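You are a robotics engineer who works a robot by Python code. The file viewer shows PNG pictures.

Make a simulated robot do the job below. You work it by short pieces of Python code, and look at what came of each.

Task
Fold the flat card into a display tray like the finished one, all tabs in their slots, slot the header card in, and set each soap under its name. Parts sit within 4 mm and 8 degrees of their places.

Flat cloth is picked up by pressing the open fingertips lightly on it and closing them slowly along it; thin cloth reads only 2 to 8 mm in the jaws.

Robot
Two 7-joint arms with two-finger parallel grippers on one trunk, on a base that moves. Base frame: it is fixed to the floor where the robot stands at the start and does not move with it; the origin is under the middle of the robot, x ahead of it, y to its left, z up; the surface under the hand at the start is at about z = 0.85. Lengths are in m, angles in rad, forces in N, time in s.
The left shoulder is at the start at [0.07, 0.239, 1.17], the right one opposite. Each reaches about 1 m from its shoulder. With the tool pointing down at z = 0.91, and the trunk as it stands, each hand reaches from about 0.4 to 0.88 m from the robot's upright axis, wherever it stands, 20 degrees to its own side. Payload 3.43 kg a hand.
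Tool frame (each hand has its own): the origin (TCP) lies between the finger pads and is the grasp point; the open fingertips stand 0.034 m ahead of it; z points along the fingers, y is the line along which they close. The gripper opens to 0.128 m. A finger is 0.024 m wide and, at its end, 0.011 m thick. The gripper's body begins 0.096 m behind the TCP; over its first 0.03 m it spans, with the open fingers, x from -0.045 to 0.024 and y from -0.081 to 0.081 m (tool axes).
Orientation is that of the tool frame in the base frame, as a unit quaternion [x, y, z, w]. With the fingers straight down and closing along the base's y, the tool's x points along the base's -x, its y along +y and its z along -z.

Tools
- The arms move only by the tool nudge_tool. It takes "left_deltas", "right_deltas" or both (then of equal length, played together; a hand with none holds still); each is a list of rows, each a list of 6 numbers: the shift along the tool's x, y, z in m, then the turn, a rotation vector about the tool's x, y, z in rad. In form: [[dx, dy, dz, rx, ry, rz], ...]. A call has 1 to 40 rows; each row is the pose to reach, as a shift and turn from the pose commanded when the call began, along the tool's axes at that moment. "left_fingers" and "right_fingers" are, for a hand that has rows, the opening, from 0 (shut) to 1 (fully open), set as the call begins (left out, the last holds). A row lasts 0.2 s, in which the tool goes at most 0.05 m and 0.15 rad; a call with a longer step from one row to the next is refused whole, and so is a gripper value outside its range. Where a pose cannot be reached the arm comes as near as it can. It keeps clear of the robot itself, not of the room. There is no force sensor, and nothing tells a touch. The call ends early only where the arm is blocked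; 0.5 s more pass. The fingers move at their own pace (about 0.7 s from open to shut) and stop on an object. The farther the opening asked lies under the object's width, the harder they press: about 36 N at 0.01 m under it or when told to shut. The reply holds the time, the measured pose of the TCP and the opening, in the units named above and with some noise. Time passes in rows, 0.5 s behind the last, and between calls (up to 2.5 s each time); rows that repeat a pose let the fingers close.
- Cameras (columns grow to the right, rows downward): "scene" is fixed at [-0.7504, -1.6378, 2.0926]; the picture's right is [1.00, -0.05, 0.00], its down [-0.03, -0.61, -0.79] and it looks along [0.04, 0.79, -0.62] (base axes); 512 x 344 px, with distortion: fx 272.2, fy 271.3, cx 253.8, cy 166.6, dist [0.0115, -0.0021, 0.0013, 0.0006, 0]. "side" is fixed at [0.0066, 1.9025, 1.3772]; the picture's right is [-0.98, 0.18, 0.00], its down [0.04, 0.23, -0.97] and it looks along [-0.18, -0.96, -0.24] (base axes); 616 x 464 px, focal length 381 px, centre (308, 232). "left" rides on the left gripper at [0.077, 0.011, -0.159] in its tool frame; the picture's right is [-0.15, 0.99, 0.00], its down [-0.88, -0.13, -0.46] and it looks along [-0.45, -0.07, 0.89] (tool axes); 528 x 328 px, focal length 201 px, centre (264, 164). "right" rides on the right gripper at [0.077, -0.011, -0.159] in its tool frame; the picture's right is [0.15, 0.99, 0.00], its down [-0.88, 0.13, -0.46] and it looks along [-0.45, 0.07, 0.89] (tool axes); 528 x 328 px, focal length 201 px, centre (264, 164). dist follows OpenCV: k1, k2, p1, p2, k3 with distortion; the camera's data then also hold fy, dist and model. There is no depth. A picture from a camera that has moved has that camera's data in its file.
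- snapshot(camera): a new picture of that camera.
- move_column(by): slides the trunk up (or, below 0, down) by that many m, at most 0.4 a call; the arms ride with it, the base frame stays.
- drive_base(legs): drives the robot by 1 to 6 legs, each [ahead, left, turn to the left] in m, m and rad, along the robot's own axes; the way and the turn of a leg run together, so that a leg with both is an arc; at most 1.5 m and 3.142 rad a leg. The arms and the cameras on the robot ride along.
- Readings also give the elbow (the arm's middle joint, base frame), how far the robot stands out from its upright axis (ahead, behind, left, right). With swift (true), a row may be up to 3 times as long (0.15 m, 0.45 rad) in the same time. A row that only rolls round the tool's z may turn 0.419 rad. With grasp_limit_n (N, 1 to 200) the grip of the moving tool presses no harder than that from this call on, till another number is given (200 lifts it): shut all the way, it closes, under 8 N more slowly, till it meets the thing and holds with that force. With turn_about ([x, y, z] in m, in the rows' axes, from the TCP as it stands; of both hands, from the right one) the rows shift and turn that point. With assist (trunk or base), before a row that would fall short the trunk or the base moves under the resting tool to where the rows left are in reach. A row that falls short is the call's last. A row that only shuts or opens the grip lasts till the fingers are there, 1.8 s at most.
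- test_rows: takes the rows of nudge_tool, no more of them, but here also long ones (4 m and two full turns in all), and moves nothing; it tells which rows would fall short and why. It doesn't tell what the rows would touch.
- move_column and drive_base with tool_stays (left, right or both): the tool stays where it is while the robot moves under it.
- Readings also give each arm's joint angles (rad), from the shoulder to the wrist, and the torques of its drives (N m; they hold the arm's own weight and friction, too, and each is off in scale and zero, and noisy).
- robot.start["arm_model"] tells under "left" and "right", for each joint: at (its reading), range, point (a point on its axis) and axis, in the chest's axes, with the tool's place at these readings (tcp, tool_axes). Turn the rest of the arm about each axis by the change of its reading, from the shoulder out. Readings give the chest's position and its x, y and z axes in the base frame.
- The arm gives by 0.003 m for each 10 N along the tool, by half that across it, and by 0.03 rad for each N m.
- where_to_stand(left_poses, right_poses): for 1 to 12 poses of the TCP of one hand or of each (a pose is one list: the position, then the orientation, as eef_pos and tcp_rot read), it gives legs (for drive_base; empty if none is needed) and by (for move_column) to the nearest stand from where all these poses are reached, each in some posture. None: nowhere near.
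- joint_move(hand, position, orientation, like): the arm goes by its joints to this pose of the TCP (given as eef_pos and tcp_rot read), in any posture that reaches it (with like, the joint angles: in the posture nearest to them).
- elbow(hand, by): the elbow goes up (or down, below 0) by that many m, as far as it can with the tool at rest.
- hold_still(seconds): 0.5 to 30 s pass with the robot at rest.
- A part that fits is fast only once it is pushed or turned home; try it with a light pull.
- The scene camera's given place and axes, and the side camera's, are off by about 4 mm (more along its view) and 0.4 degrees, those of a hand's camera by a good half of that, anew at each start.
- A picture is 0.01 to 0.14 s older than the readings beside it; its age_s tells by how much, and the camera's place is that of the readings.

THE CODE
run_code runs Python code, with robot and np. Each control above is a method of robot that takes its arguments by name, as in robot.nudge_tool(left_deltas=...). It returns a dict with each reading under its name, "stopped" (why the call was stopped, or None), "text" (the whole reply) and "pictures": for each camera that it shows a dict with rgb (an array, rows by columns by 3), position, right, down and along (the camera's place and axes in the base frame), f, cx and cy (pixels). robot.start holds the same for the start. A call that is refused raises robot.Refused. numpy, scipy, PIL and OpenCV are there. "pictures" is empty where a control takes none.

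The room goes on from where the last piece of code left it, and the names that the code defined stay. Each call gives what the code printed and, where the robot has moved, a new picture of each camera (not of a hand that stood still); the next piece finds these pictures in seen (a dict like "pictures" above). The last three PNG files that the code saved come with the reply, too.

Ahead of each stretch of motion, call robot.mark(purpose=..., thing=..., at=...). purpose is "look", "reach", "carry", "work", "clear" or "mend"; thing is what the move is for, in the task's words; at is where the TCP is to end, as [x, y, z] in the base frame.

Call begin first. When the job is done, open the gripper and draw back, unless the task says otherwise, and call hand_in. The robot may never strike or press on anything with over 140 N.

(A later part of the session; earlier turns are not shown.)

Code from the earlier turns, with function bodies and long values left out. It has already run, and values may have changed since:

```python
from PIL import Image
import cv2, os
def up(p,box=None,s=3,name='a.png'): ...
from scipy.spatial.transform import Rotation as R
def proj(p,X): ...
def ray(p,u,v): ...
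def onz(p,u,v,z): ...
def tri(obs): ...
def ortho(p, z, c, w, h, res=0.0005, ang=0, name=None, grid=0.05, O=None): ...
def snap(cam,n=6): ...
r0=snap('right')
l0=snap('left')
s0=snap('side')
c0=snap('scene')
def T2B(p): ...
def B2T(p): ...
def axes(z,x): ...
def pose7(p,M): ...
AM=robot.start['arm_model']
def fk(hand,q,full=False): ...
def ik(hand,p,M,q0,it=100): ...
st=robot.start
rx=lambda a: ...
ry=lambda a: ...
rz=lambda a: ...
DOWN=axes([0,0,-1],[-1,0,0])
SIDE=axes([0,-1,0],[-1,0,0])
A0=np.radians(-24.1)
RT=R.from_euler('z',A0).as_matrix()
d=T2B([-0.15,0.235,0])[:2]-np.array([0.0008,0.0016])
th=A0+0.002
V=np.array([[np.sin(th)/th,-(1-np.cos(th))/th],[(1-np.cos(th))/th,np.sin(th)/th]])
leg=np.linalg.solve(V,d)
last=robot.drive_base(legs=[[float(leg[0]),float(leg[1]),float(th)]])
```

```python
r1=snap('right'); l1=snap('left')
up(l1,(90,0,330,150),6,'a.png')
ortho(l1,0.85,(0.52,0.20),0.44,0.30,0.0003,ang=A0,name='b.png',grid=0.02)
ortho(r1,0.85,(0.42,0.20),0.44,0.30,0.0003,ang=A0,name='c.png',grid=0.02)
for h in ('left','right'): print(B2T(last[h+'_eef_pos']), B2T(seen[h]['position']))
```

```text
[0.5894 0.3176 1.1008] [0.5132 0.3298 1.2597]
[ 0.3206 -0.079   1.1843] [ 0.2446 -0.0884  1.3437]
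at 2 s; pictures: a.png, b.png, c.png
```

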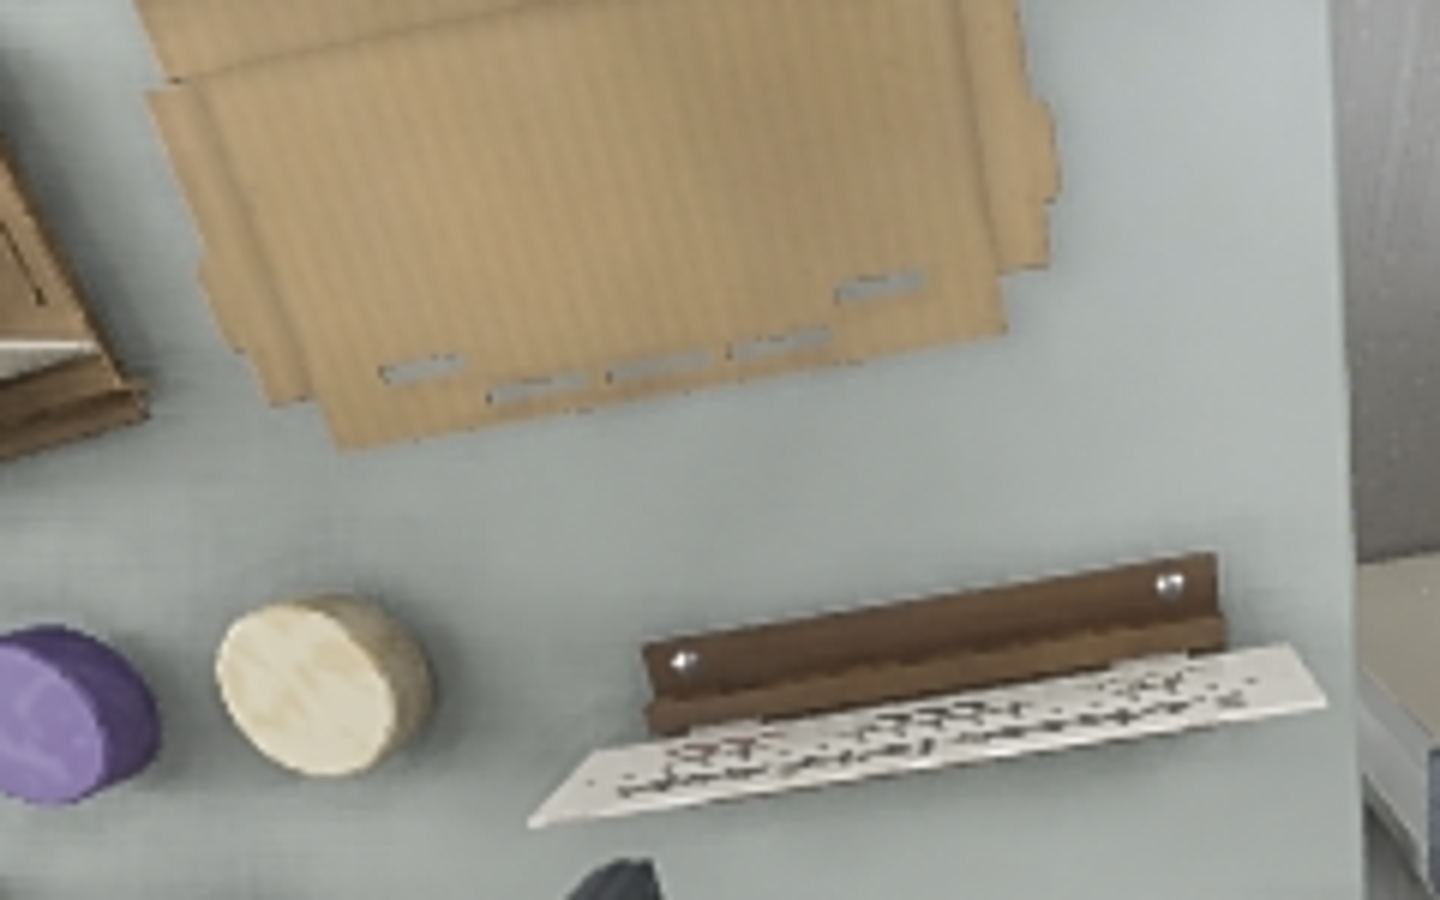

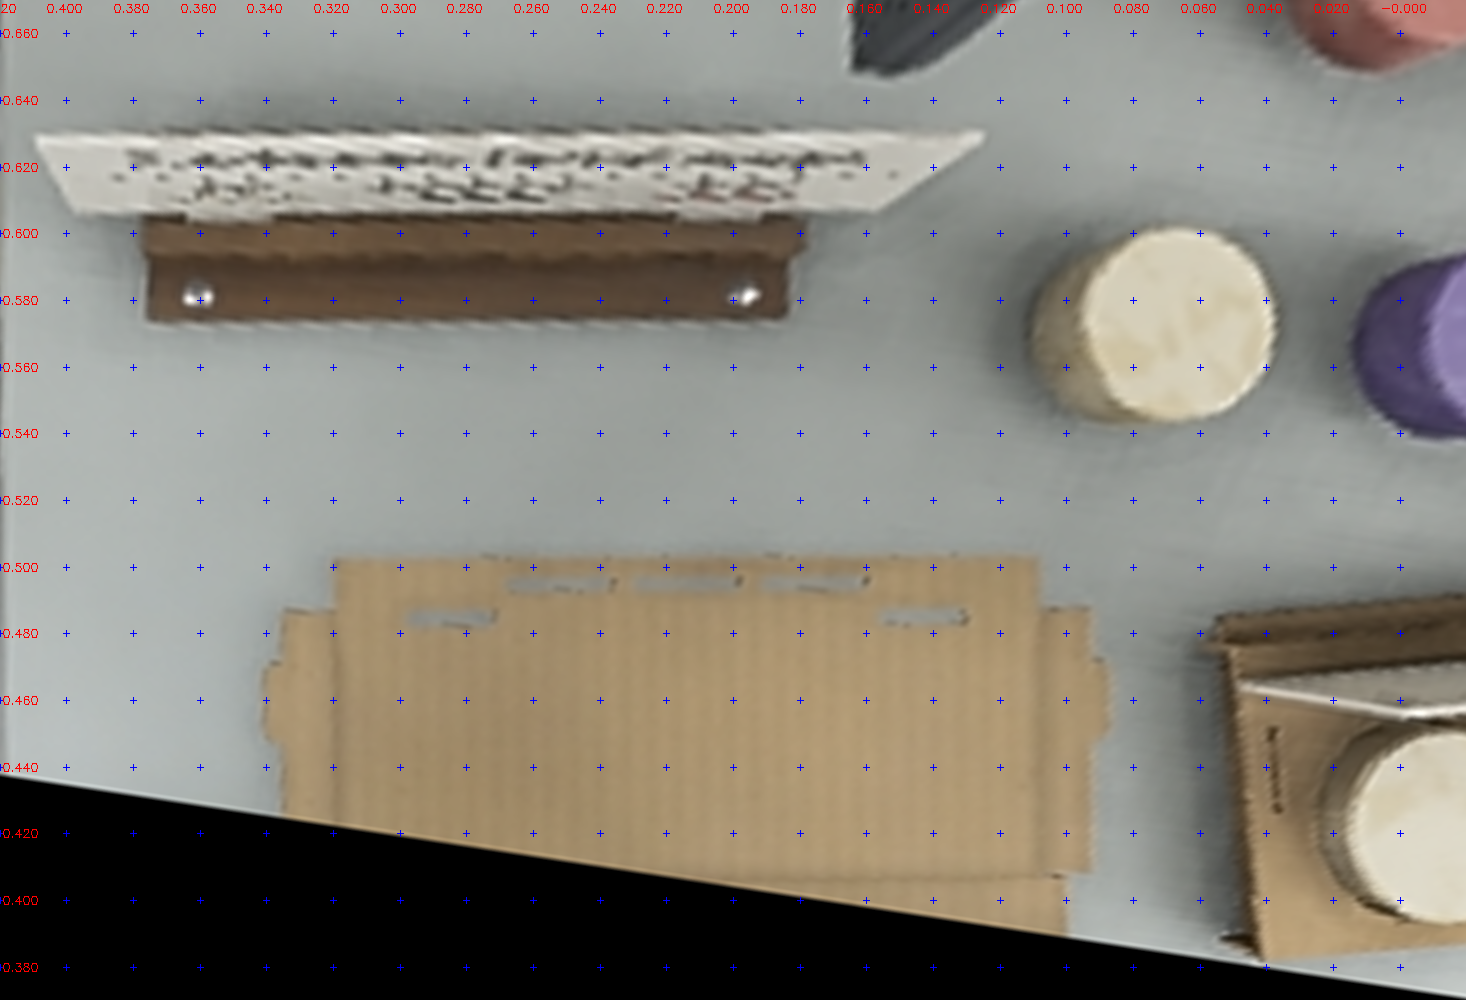

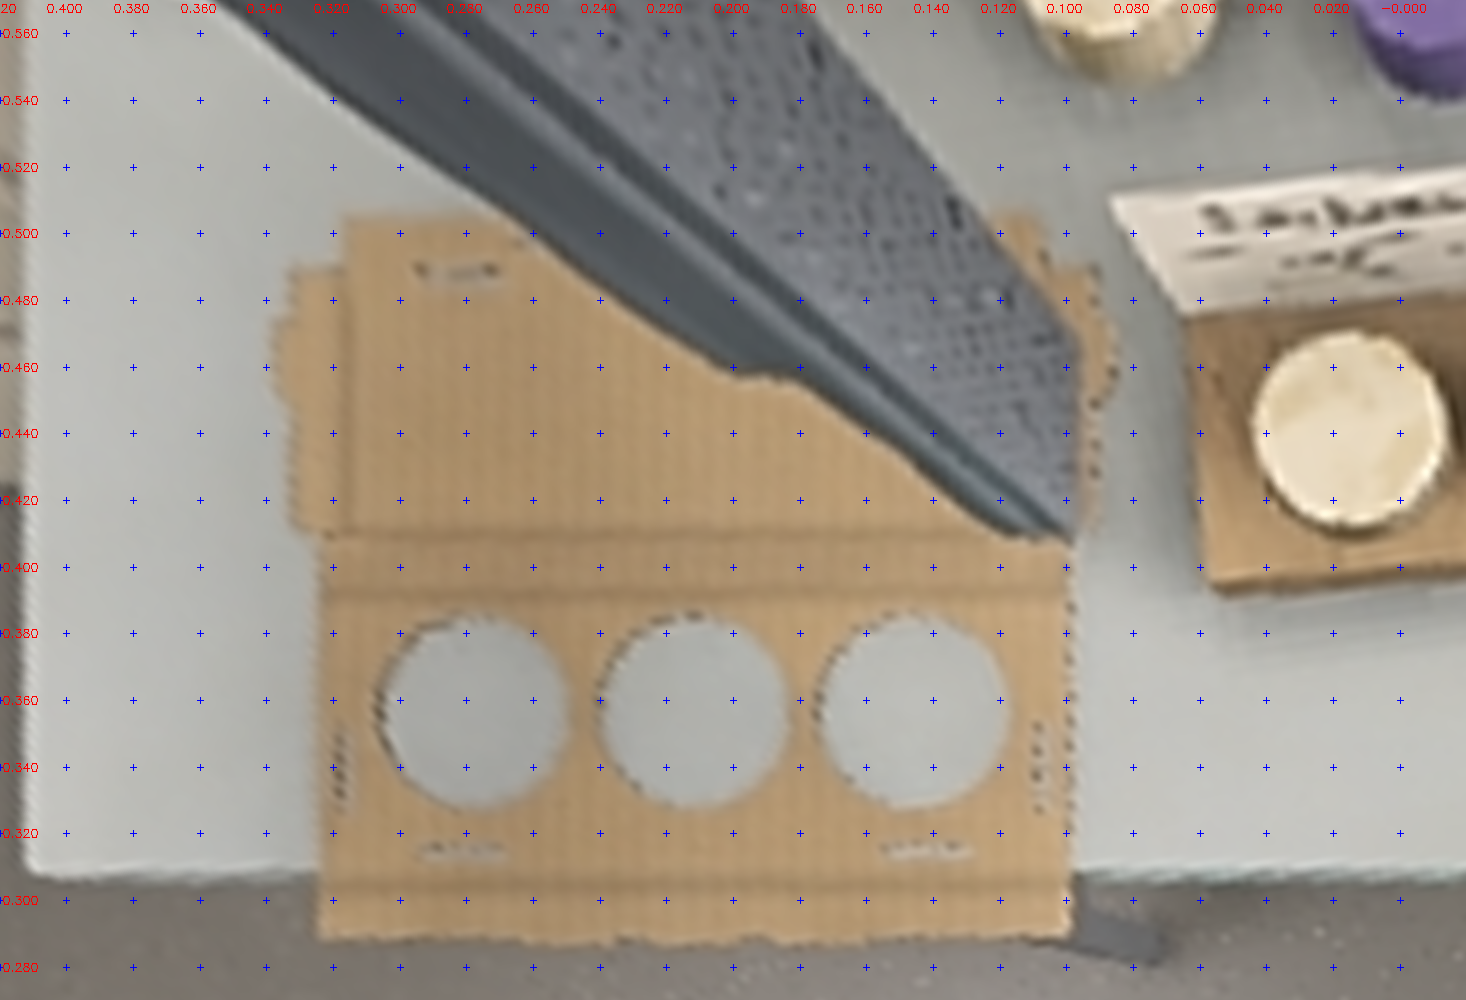

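```python
from scipy.spatial.transform import Slerp
ps=[robot.snapshot(camera='left')['pictures']['left'] for i in range(8)]
print(np.std([p['position'] for p in ps],0),np.std([p['along'] for p in ps],0))
def meas(h,r=None):
    r=r or last
    return B2T(r[h+'_eef_pos']), RT.T@R.from_quat(r[h+'_tcp_rot']).as_matrix()
cmd={h:meas(h) for h in ('left','right')}
def path(start,wps,v=0.035,w=0.12,n=None,ease=True):
    # start,(p,M) waypoints in the table frame -> evenly timed poses
    W=[start]+list(wps)
    seg=[max(np.linalg.norm(np.array(b[0])-a[0])/v,R.from_matrix(a[1].T@b[1]).magnitude()/w,1e-6) for a,b in zip(W[:-1],W[1:])]
    S=np.r_[0,np.cumsum(seg)]
    if n is None: n=max(1,int(np.ceil(S[-1]*(1.2 if ease else 1))))
    t=np.arange(1,n+1)/n
    if ease: t=0.6*t+0.4*(3*t*t-2*t**3)
    s=np.clip(t*S[-1],0,S[-1])
    Pp=np.array([x[0] for x in W],float); sl=Slerp(S,R.from_matrix([x[1] for x in W]))
    return [(np.array([np.interp(si,S,Pp[:,k]) for k in range(3)]),sl(si).as_matrix()) for si in s]
def rows(h,poses):
    p0,M0=cmd[h]
    return [[float(x) for x in np.r_[M0.T@(p-p0),R.from_matrix(M0.T@M).as_rotvec()]] for p,M in poses]
def pad(L,Rr):
    if L and Rr:
        n=max(len(L),len(Rr)); L=L+[L[-1]]*(n-len(L)); Rr=Rr+[Rr[-1]]*(n-len(Rr))
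    return L,Rr
def test(L=None,Rr=None):
    L,Rr=pad(L,Rr);kw={}
    if L: kw['left_deltas']=rows('left',L)
    if Rr: kw['right_deltas']=rows('right',Rr)
    print(robot.test_rows(**kw)['text'])
def report():
    for h in ('left','right'):
        p,M=meas(h)
        print(h,'p',p,'err mm',np.round((p-cmd[h][0])*1e3,1),'rot err deg',np.round(np.degrees(R.from_matrix(M@cmd[h][1].T).as_rotvec()),2),'w',last[h+'_width'])
        print('    q',last[h+'_joint angles'],'tq',last[h+'_joint torques'],'elbow',B2T(last[h+'_elbow']))
def go(L=None,Rr=None,lf=None,rf=None,quiet=False,**kw):
    global last
    L,Rr=pad(L,Rr)
    if L: kw['left_deltas']=rows('left',L)
    if Rr: kw['right_deltas']=rows('right',Rr)
    if lf is not None: kw['left_fingers']=float(lf)
    if rf is not None: kw['right_fingers']=float(rf)
    last=robot.nudge_tool(**kw)
    if L: cmd['left']=L[-1]
    if Rr: cmd['right']=Rr[-1]
    if last['stopped']:
        print('STOPPED',last['text'])
        for h,X in (('left',L),('right',Rr)):
            if X: cmd[h]=meas(h)
        raise RuntimeError('stopped')
    extra=[l for l in last['text'].split('\n') if not l.startswith(('clock','left_','right_','trunk travel','robot x','stands out','chest'))]
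    if extra: print(extra)
    if not quiet: report()
    return last
def mark(purpose,thing,p): robot.mark(purpose=purpose,thing=thing,at=[float(v) for v in T2B(p)])
A=np.array
Lp=path(cmd['left'],[(A([0.36,0.37,0.97]),rx(-35)@DOWN)])
Lp2=path(Lp[-1],[(A([0.285,0.40,0.852]),SIDE)])
Rp=path(cmd['right'],[(A([0.33,0.10,1.02]),rx(10)@DOWN)],n=len(Lp))
test(Lp+Lp2,Rp)
print(len(Lp),len(Lp2))
```

```text
[0. 0. 0.] [0. 0. 0.]
every row is in reach
10 10
at 2 s; pictures: scene, side
```

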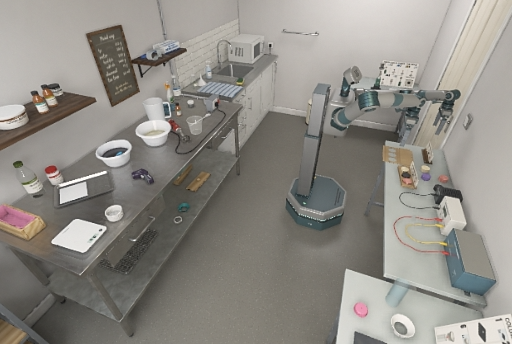

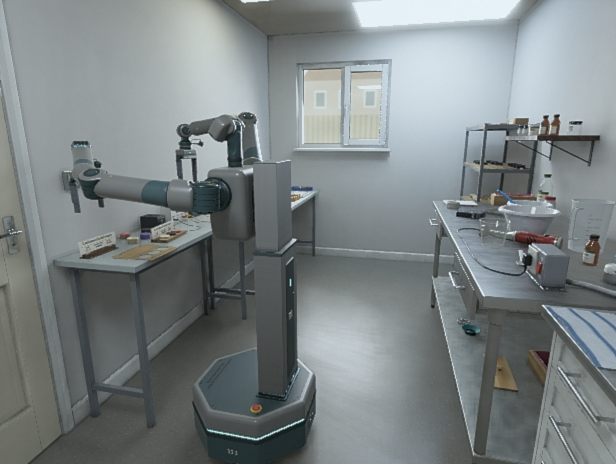

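```python
Lp=path(cmd['left'],[(A([0.385,0.365,0.975]),rx(-35)@DOWN)])
Rp=path(cmd['right'],[(A([0.37,0.14,1.01]),ry(-15)@rx(15)@DOWN)],n=len(Lp))
mark('reach','flat card',Lp[-1][0])
go(Lp,Rp)
r2=snap('right'); l2=snap('left')
up(l2,None,2.6,'a.png');up(r2,None,2.6,'b.png')
```

```text
["left joints allow a turn about the tool's z of: [4.014, -1.92]", "right joints allow a turn about the tool's z of: [4.538, -1.396]"]
left p [0.3852 0.3642 0.9753] err mm [ 0.2 -0.8  0.3] rot err deg [ 0.04 -0.08  0.04] w 0.128
    q [1.199, 0.857, -1.068, 2.056, 1.705, -1.316, 1.126] tq [25.92, 2.16, 8.31, 3.96, 0.25, 0.48, -0.52] elbow [0.2114 0.7764 1.0736]
right p [0.3694 0.1378 1.0085] err mm [-0.6 -2.2 -1.5] rot err deg [ 0.16 -0.02  0.08] w 0.1278
    q [-0.939, 2.56, 0.97, 2.251, -1.566, 0.813, -1.571] tq [22.99, 4.77, 7.13, -3.05, -0.37, -0.58, -0.02] elbow [ 0.2316 -0.2225  1.3756]
at 5 s; pictures: scene, right, left, side, a.png, b.png
```

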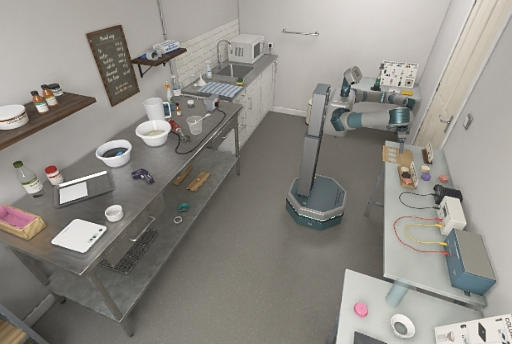

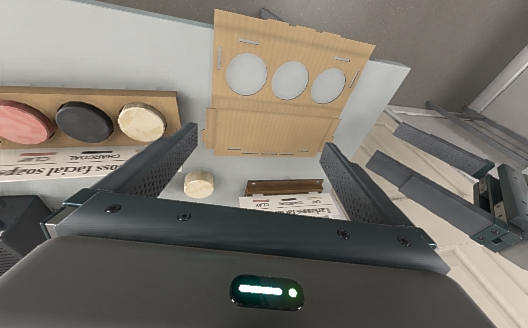

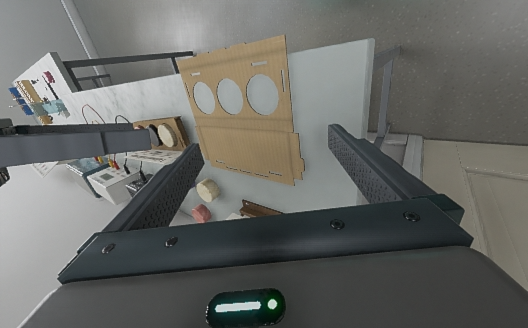

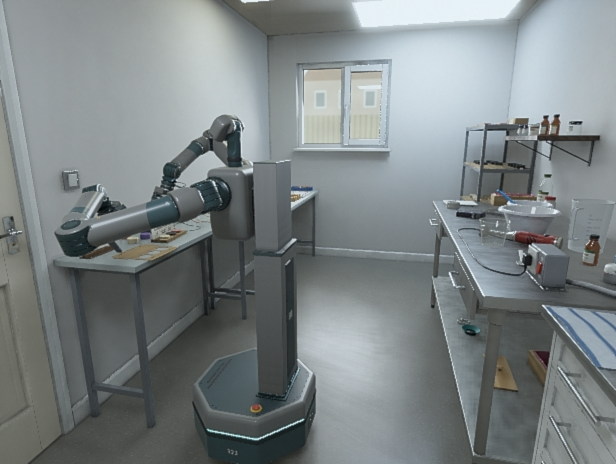

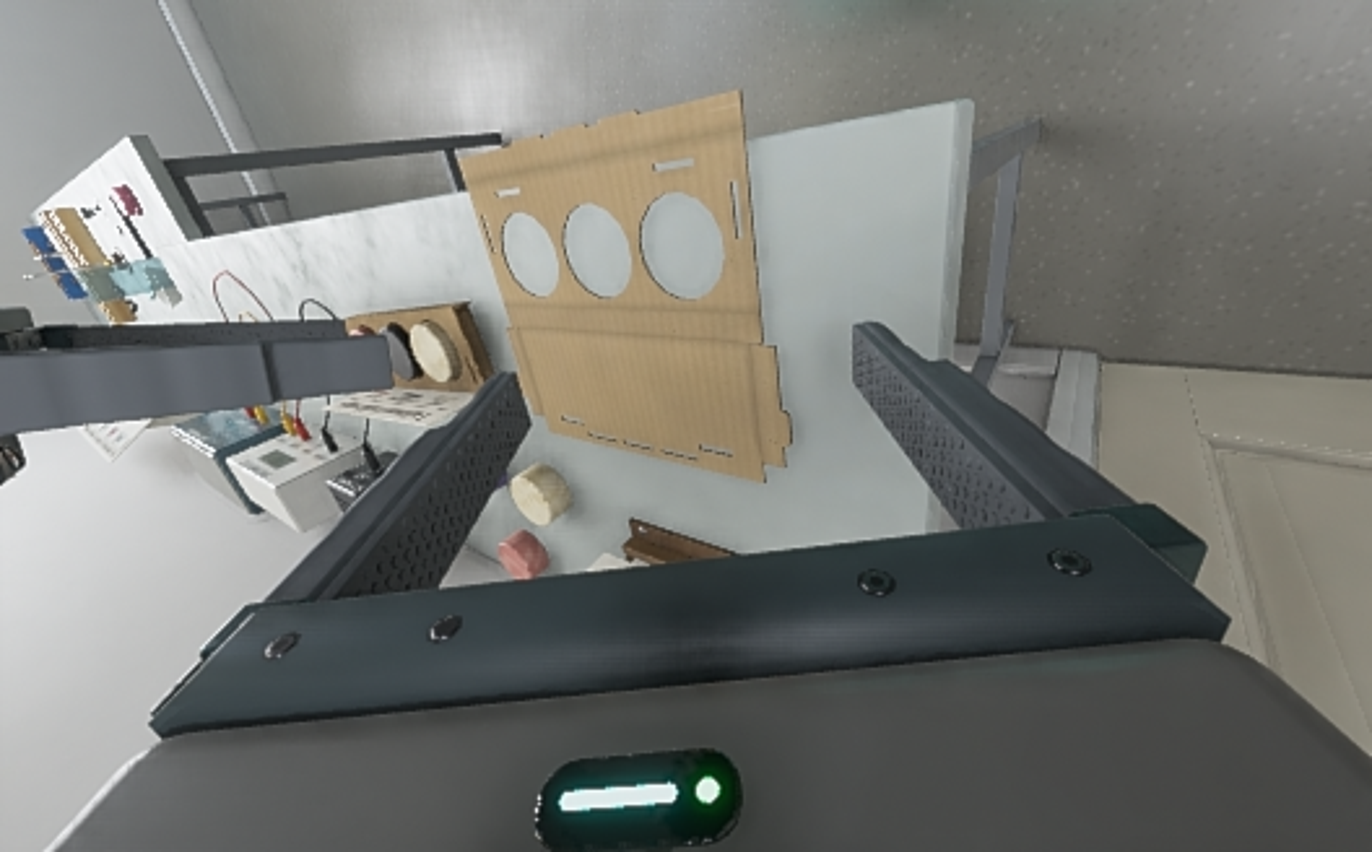

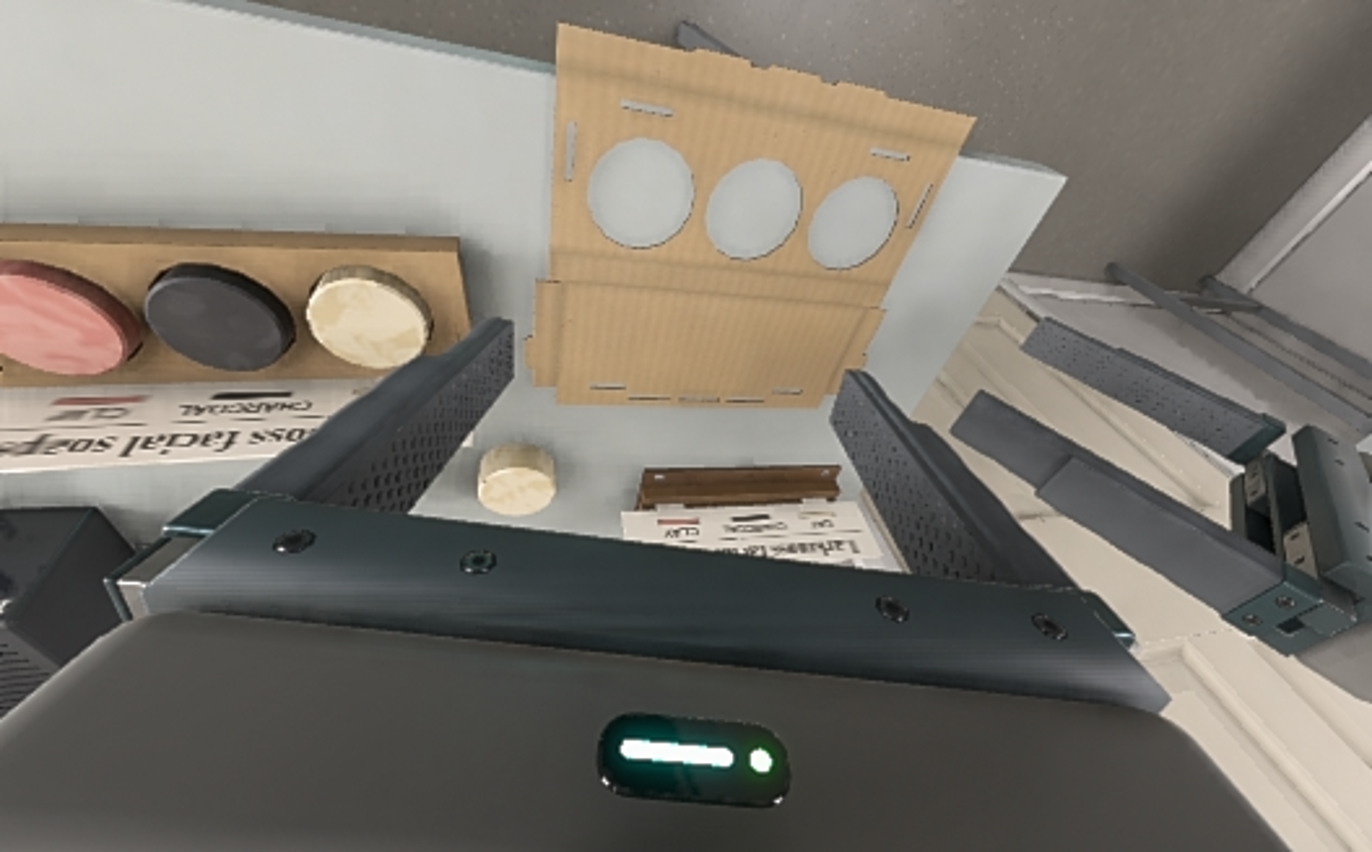

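```python
ortho(l2,0.8515,(0.40,0.215),0.28,0.24,0.0002,ang=A0,name='a.png',grid=0.02)
ortho(r2,0.8515,(0.40,0.215),0.28,0.24,0.0002,ang=A0,name='b.png',grid=0.02)
im=Image.fromarray(r2['rgb']).crop((225,170,355,225)).rotate(180).resize((1300,550),Image.BICUBIC)
im2=Image.fromarray(r2['rgb']).crop((355,110,528,260)).resize((865,750),Image.BICUBIC)
c=Image.new('RGB',(1300,1300));c.paste(im,(0,0));c.paste(im2,(0,550));c.save('c.png')
```

```text
at 5 s; pictures: a.png, b.png, c.png
```

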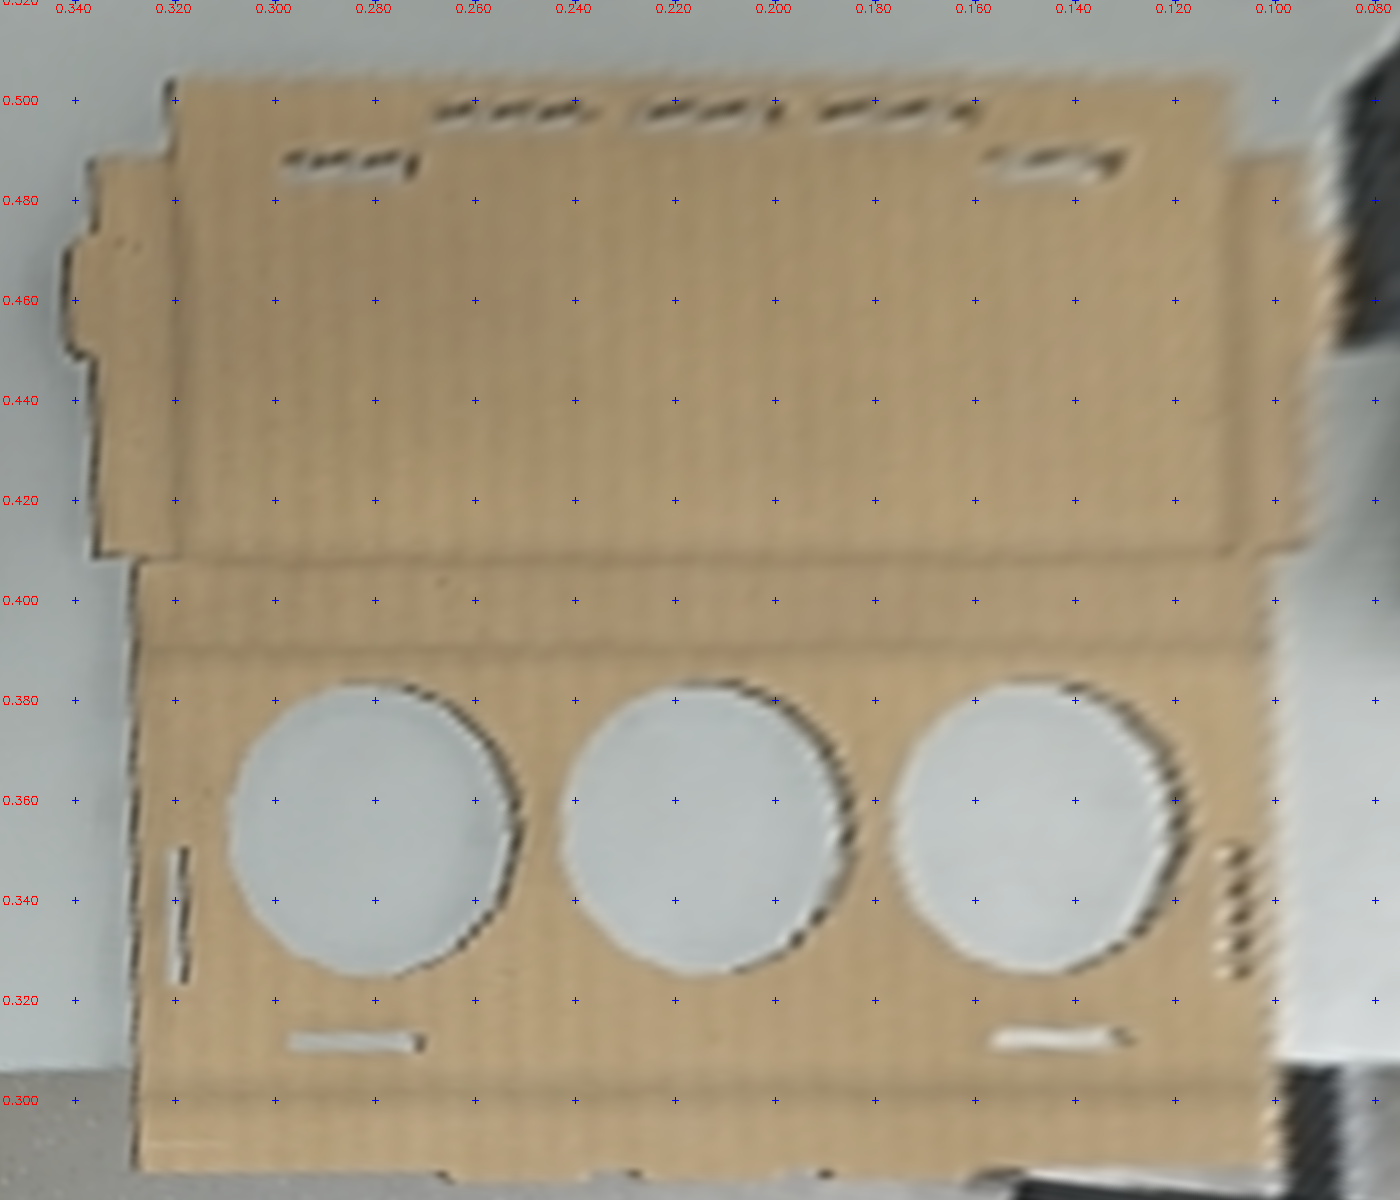

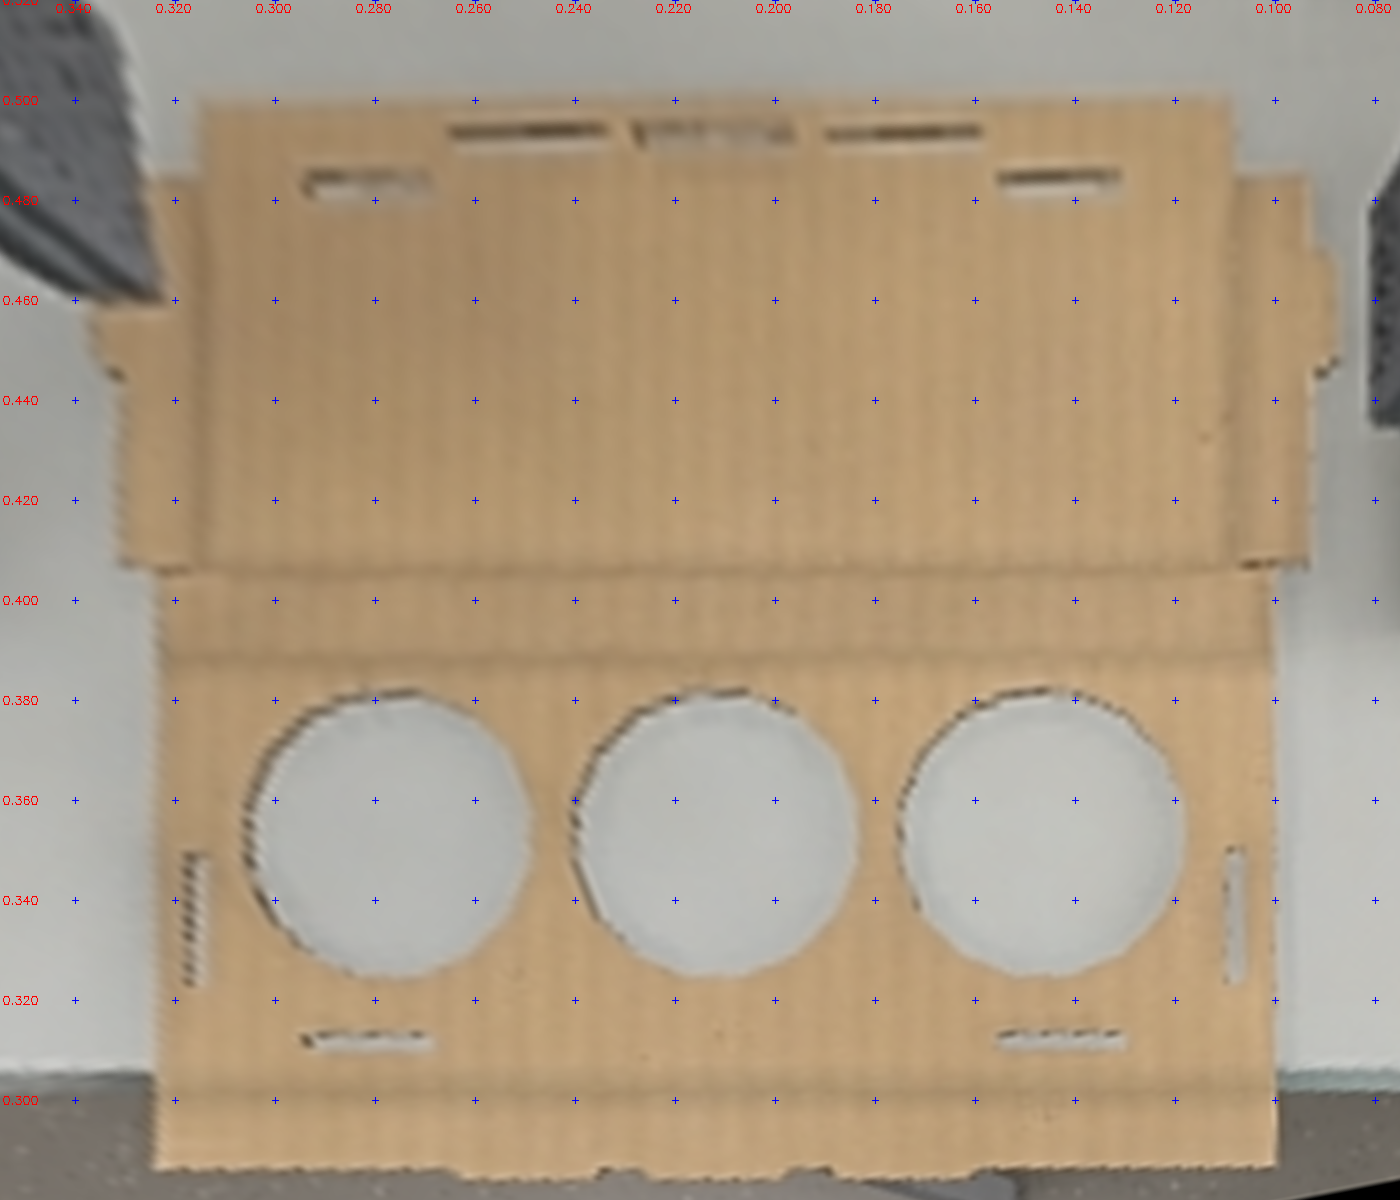

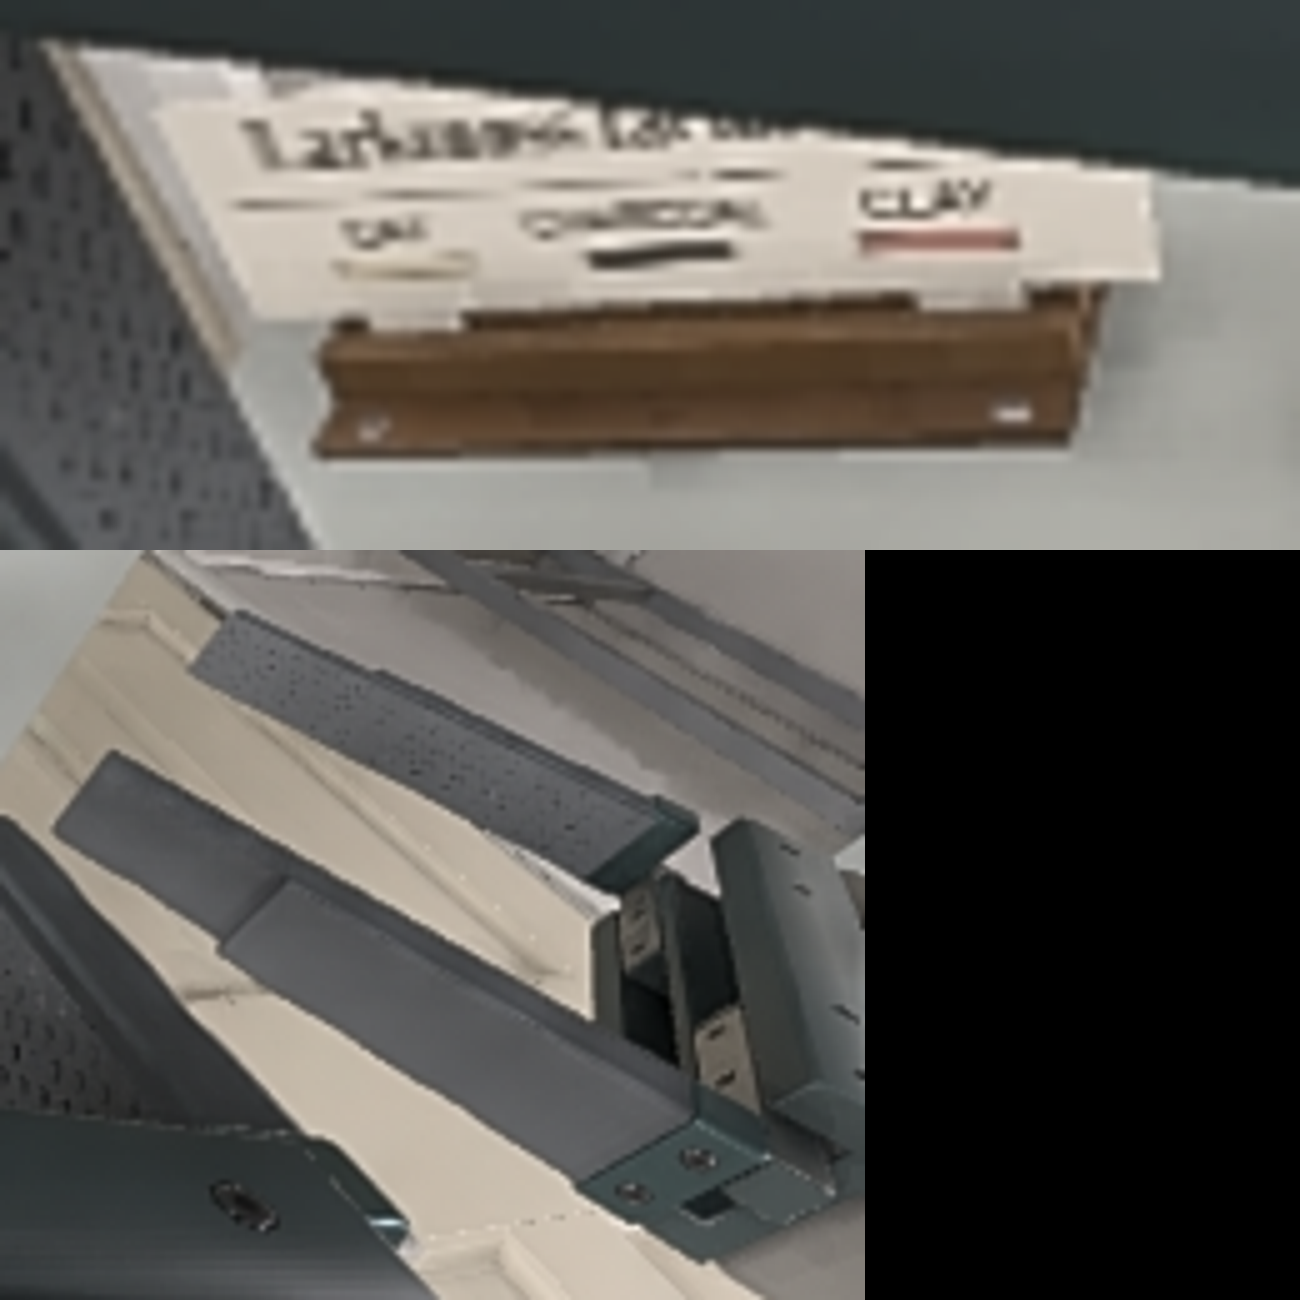

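```python
def cam_in_tool(p,h,r):
    M=R.from_quat(r[h+'_tcp_rot']).as_matrix();t=A(r[h+'_eef_pos'])
    return M.T@(p['position']-t), M.T@np.stack([p['right'],p['down'],p['along']],1)
for h,p,r in (('left',l2,last),('right',r2,last),('left',l0,st),('right',r0,st)):
    print(h,*cam_in_tool(p,h,r))
def view(p,box,s,segs=(),pts=(),name=None,col=(255,0,0)):
    x0,y0,x1,y1=box
    Mx=np.array([[s,0,(0.5-x0)*s-0.5],[0,s,(0.5-y0)*s-0.5]],float)
    im=cv2.warpAffine(p['rgb'],Mx,(int((x1-x0)*s),int((y1-y0)*s)),flags=cv2.INTER_CUBIC)
    f=lambda uv:tuple(int(round(k*16)) for k in np.clip(((uv-A([x0,y0]))*s-0.5),-1e4,1e4))
    for sg in segs:
        uv=proj(p,A(sg))
        if (uv[:,0]<-5000).any(): continue
        for a,b in zip(uv[:-1],uv[1:]): cv2.line(im,f(a),f(b),col,1,cv2.LINE_AA,4)
    for X in pts:
        cv2.circle(im,f(proj(p,A(X))),40,(0,0,255),1,cv2.LINE_AA,4)
    st_=5 if s>=10 else (10 if s>=4 else 50)
    for u in range(int(np.ceil(x0/st_))*st_,int(x1),st_):
        cv2.line(im,(int((u-x0)*s),0),(int((u-x0)*s),6),(255,255,0),1);cv2.putText(im,str(u),(int((u-x0)*s)-12,18),0,0.35,(255,255,0),1)
    for v in range(int(np.ceil(y0/st_))*st_,int(y1),st_):
        cv2.line(im,(0,int((v-y0)*s)),(6,int((v-y0)*s)),(255,255,0),1);cv2.putText(im,str(v),(8,int((v-y0)*s)+4),0,0.35,(255,255,0),1)
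    if name: Image.fromarray(im).save(name)
    return im
def toolcam(p,h,r):
    t,M=cam_in_tool(p,h,r);q=dict(p);q['position']=t;q['right'],q['down'],q['along']=M.T;return q
def padsegs(w):
    return [[[0.012,s*w/2,-0.04],[0.012,s*w/2,0.034],[-0.012,s*w/2,0.034],[-0.012,s*w/2,-0.04]] for s in(-1,1)]+[[[0.012,s*w/2,0.034],[0.012,s*(w/2+0.011),0.034],[0.012,s*(w/2+0.011),-0.01]] for s in (-1,1)]
ims=[]
for h,p,r,bs in (('left',l0,st,[(165,135,215,195),(318,115,368,175)]),('right',r1,last,[(160,115,210,175),(312,135,362,195)])):
    q=toolcam(l2 if h=='left' else r2,h,last); q['rgb']=p['rgb']
    ims.append(np.hstack([view(q,b,12,padsegs(0.128)) for b in bs]))
Image.fromarray(np.vstack(ims)).save('a.png')
```

```text
left [ 0.0762  0.0119 -0.1597] [[-0.1482 -0.8792 -0.4527]
 [ 0.989  -0.1327 -0.0661]
 [-0.002  -0.4574  0.8893]]
right [ 0.0773 -0.0095 -0.1586] [[ 0.1457 -0.8812 -0.4497]
 [ 0.9893  0.1298  0.0665]
 [-0.0003 -0.4546  0.8907]]
left [ 0.0763  0.0112 -0.1593] [[-0.1459 -0.8799 -0.4524]
 [ 0.9893 -0.1279 -0.0704]
 [ 0.0041 -0.4579  0.889 ]]
right [ 0.074  -0.0103 -0.1582] [[ 0.1467 -0.8815 -0.449 ]
 [ 0.9892  0.1315  0.065 ]
 [ 0.0017 -0.4536  0.8912]]
at 5 s; pictures: a.png
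```

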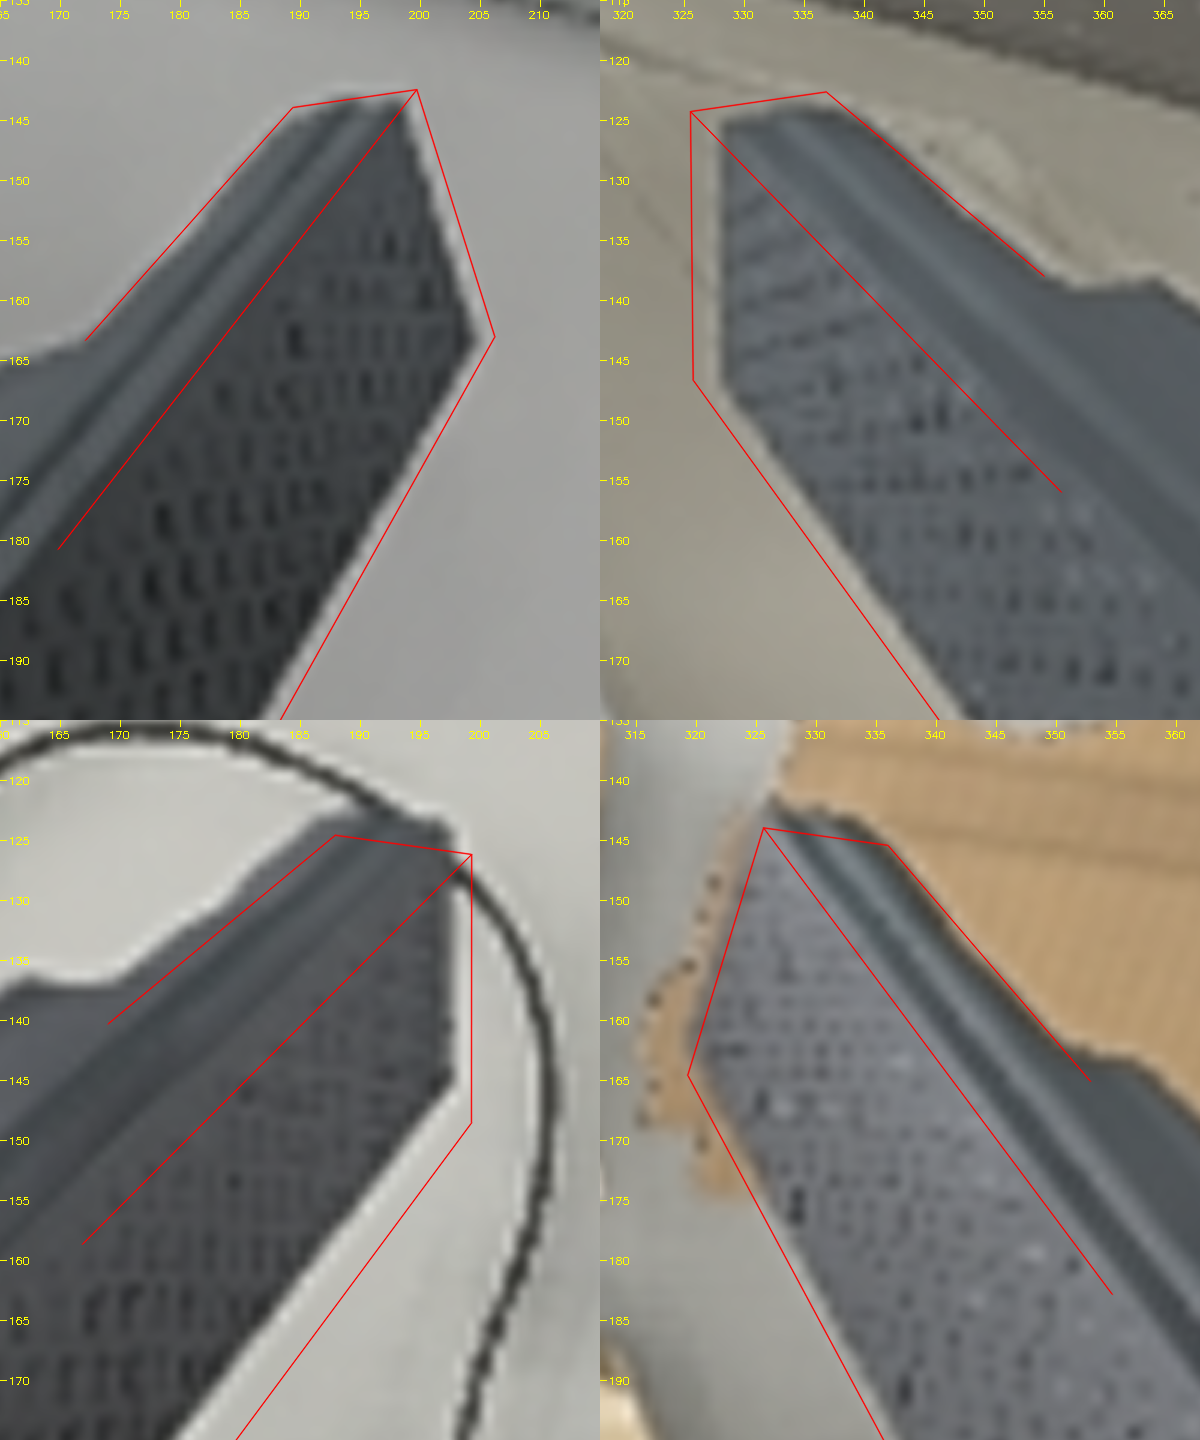

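```python
for h in ('left','right'):
    for p in (last['pictures'][h],seen[h],robot.snapshot(camera=h)['pictures'][h],robot.snapshot(camera=h)['pictures'][h]):
        print(h,p['position'].tolist(),p['along'].tolist(),p['right'].tolist(),p['age_s'])
    print(st['pictures'][h]['position'],(l0 if h=='left' else r0)['position'])
x=robot.snapshot(camera='left');print(x.keys())
x=robot.test_rows(left_deltas=[[0,0,0,0,0,0]]);print(x)
```

```text
Traceback (most recent call last):
  File "code11", line 3, in <module>
    for p in (last['pictures'][h],seen[h],robot.snapshot(camera=h)['pictures'][h],robot.snapshot(camera=h)['pictures'][h]):
              ~~~~~~~~~~~~~~~~^^^
KeyError: 'left'
at 5 s; pictures: none, as the robot has not moved
```

```python
for h in ('left','right'):
    for p in ((l2 if h=='left' else r2),seen[h],robot.snapshot(camera=h)['pictures'][h],robot.snapshot(camera=h)['pictures'][h]):
        print(h,p['position'].tolist(),p['along'].tolist(),p['right'].tolist(),p['age_s'])
    print(st['pictures'][h]['position'],(l0 if h=='left' else r0)['position'])
x=robot.snapshot(camera='left');print(x.keys())
x=robot.test_rows(left_deltas=[[0,0,0,0,0,0]]);print(x)
```

```text
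left [0.47189999999999993, 0.2988, 1.0992] [0.1844, -0.6997, -0.6903] [0.4668999999999999, 0.6804, -0.5648999999999998] 0.027
left [0.4719, 0.2988, 1.0992] [0.1844, -0.6997, -0.6903] [0.4669, 0.6804, -0.5649] 0.027
left [0.4719, 0.2988, 1.0992] [0.1844, -0.6997, -0.6903] [0.4669, 0.6804, -0.5649] 0.027
left [0.4719, 0.2988, 1.0992] [0.1844, -0.6997, -0.6903] [0.4669, 0.6804, -0.5649] 0.027
[0.66   0.0951 1.2609] [0.66   0.0951 1.2609]
right [0.26909999999999995, -0.024999999999999998, 1.1339] [0.7171, 0.005400000000000001, -0.697] [0.1994, 0.9566, 0.2125] 0.031
right [0.2691, -0.025, 1.1339] [0.7171, 0.0054, -0.697] [0.1994, 0.9566, 0.2125] 0.031
right [0.2691, -0.025, 1.1339] [0.7171, 0.0054, -0.697] [0.1994, 0.9566, 0.2125] 0.031
right [0.2691, -0.025, 1.1339] [0.7171, 0.0054, -0.697] [0.1994, 0.9566, 0.2125] 0.031
[ 0.3945 -0.3249  1.3426] [ 0.3945 -0.3249  1.3426]
dict_keys(['stopped', 'text', 'taken', 'pictures'])
{'stopped': None, 'text': 'every row is in reach', 'every row is in reach': '', 'pictures': {}}
at 5 s; pictures: scene, side
```

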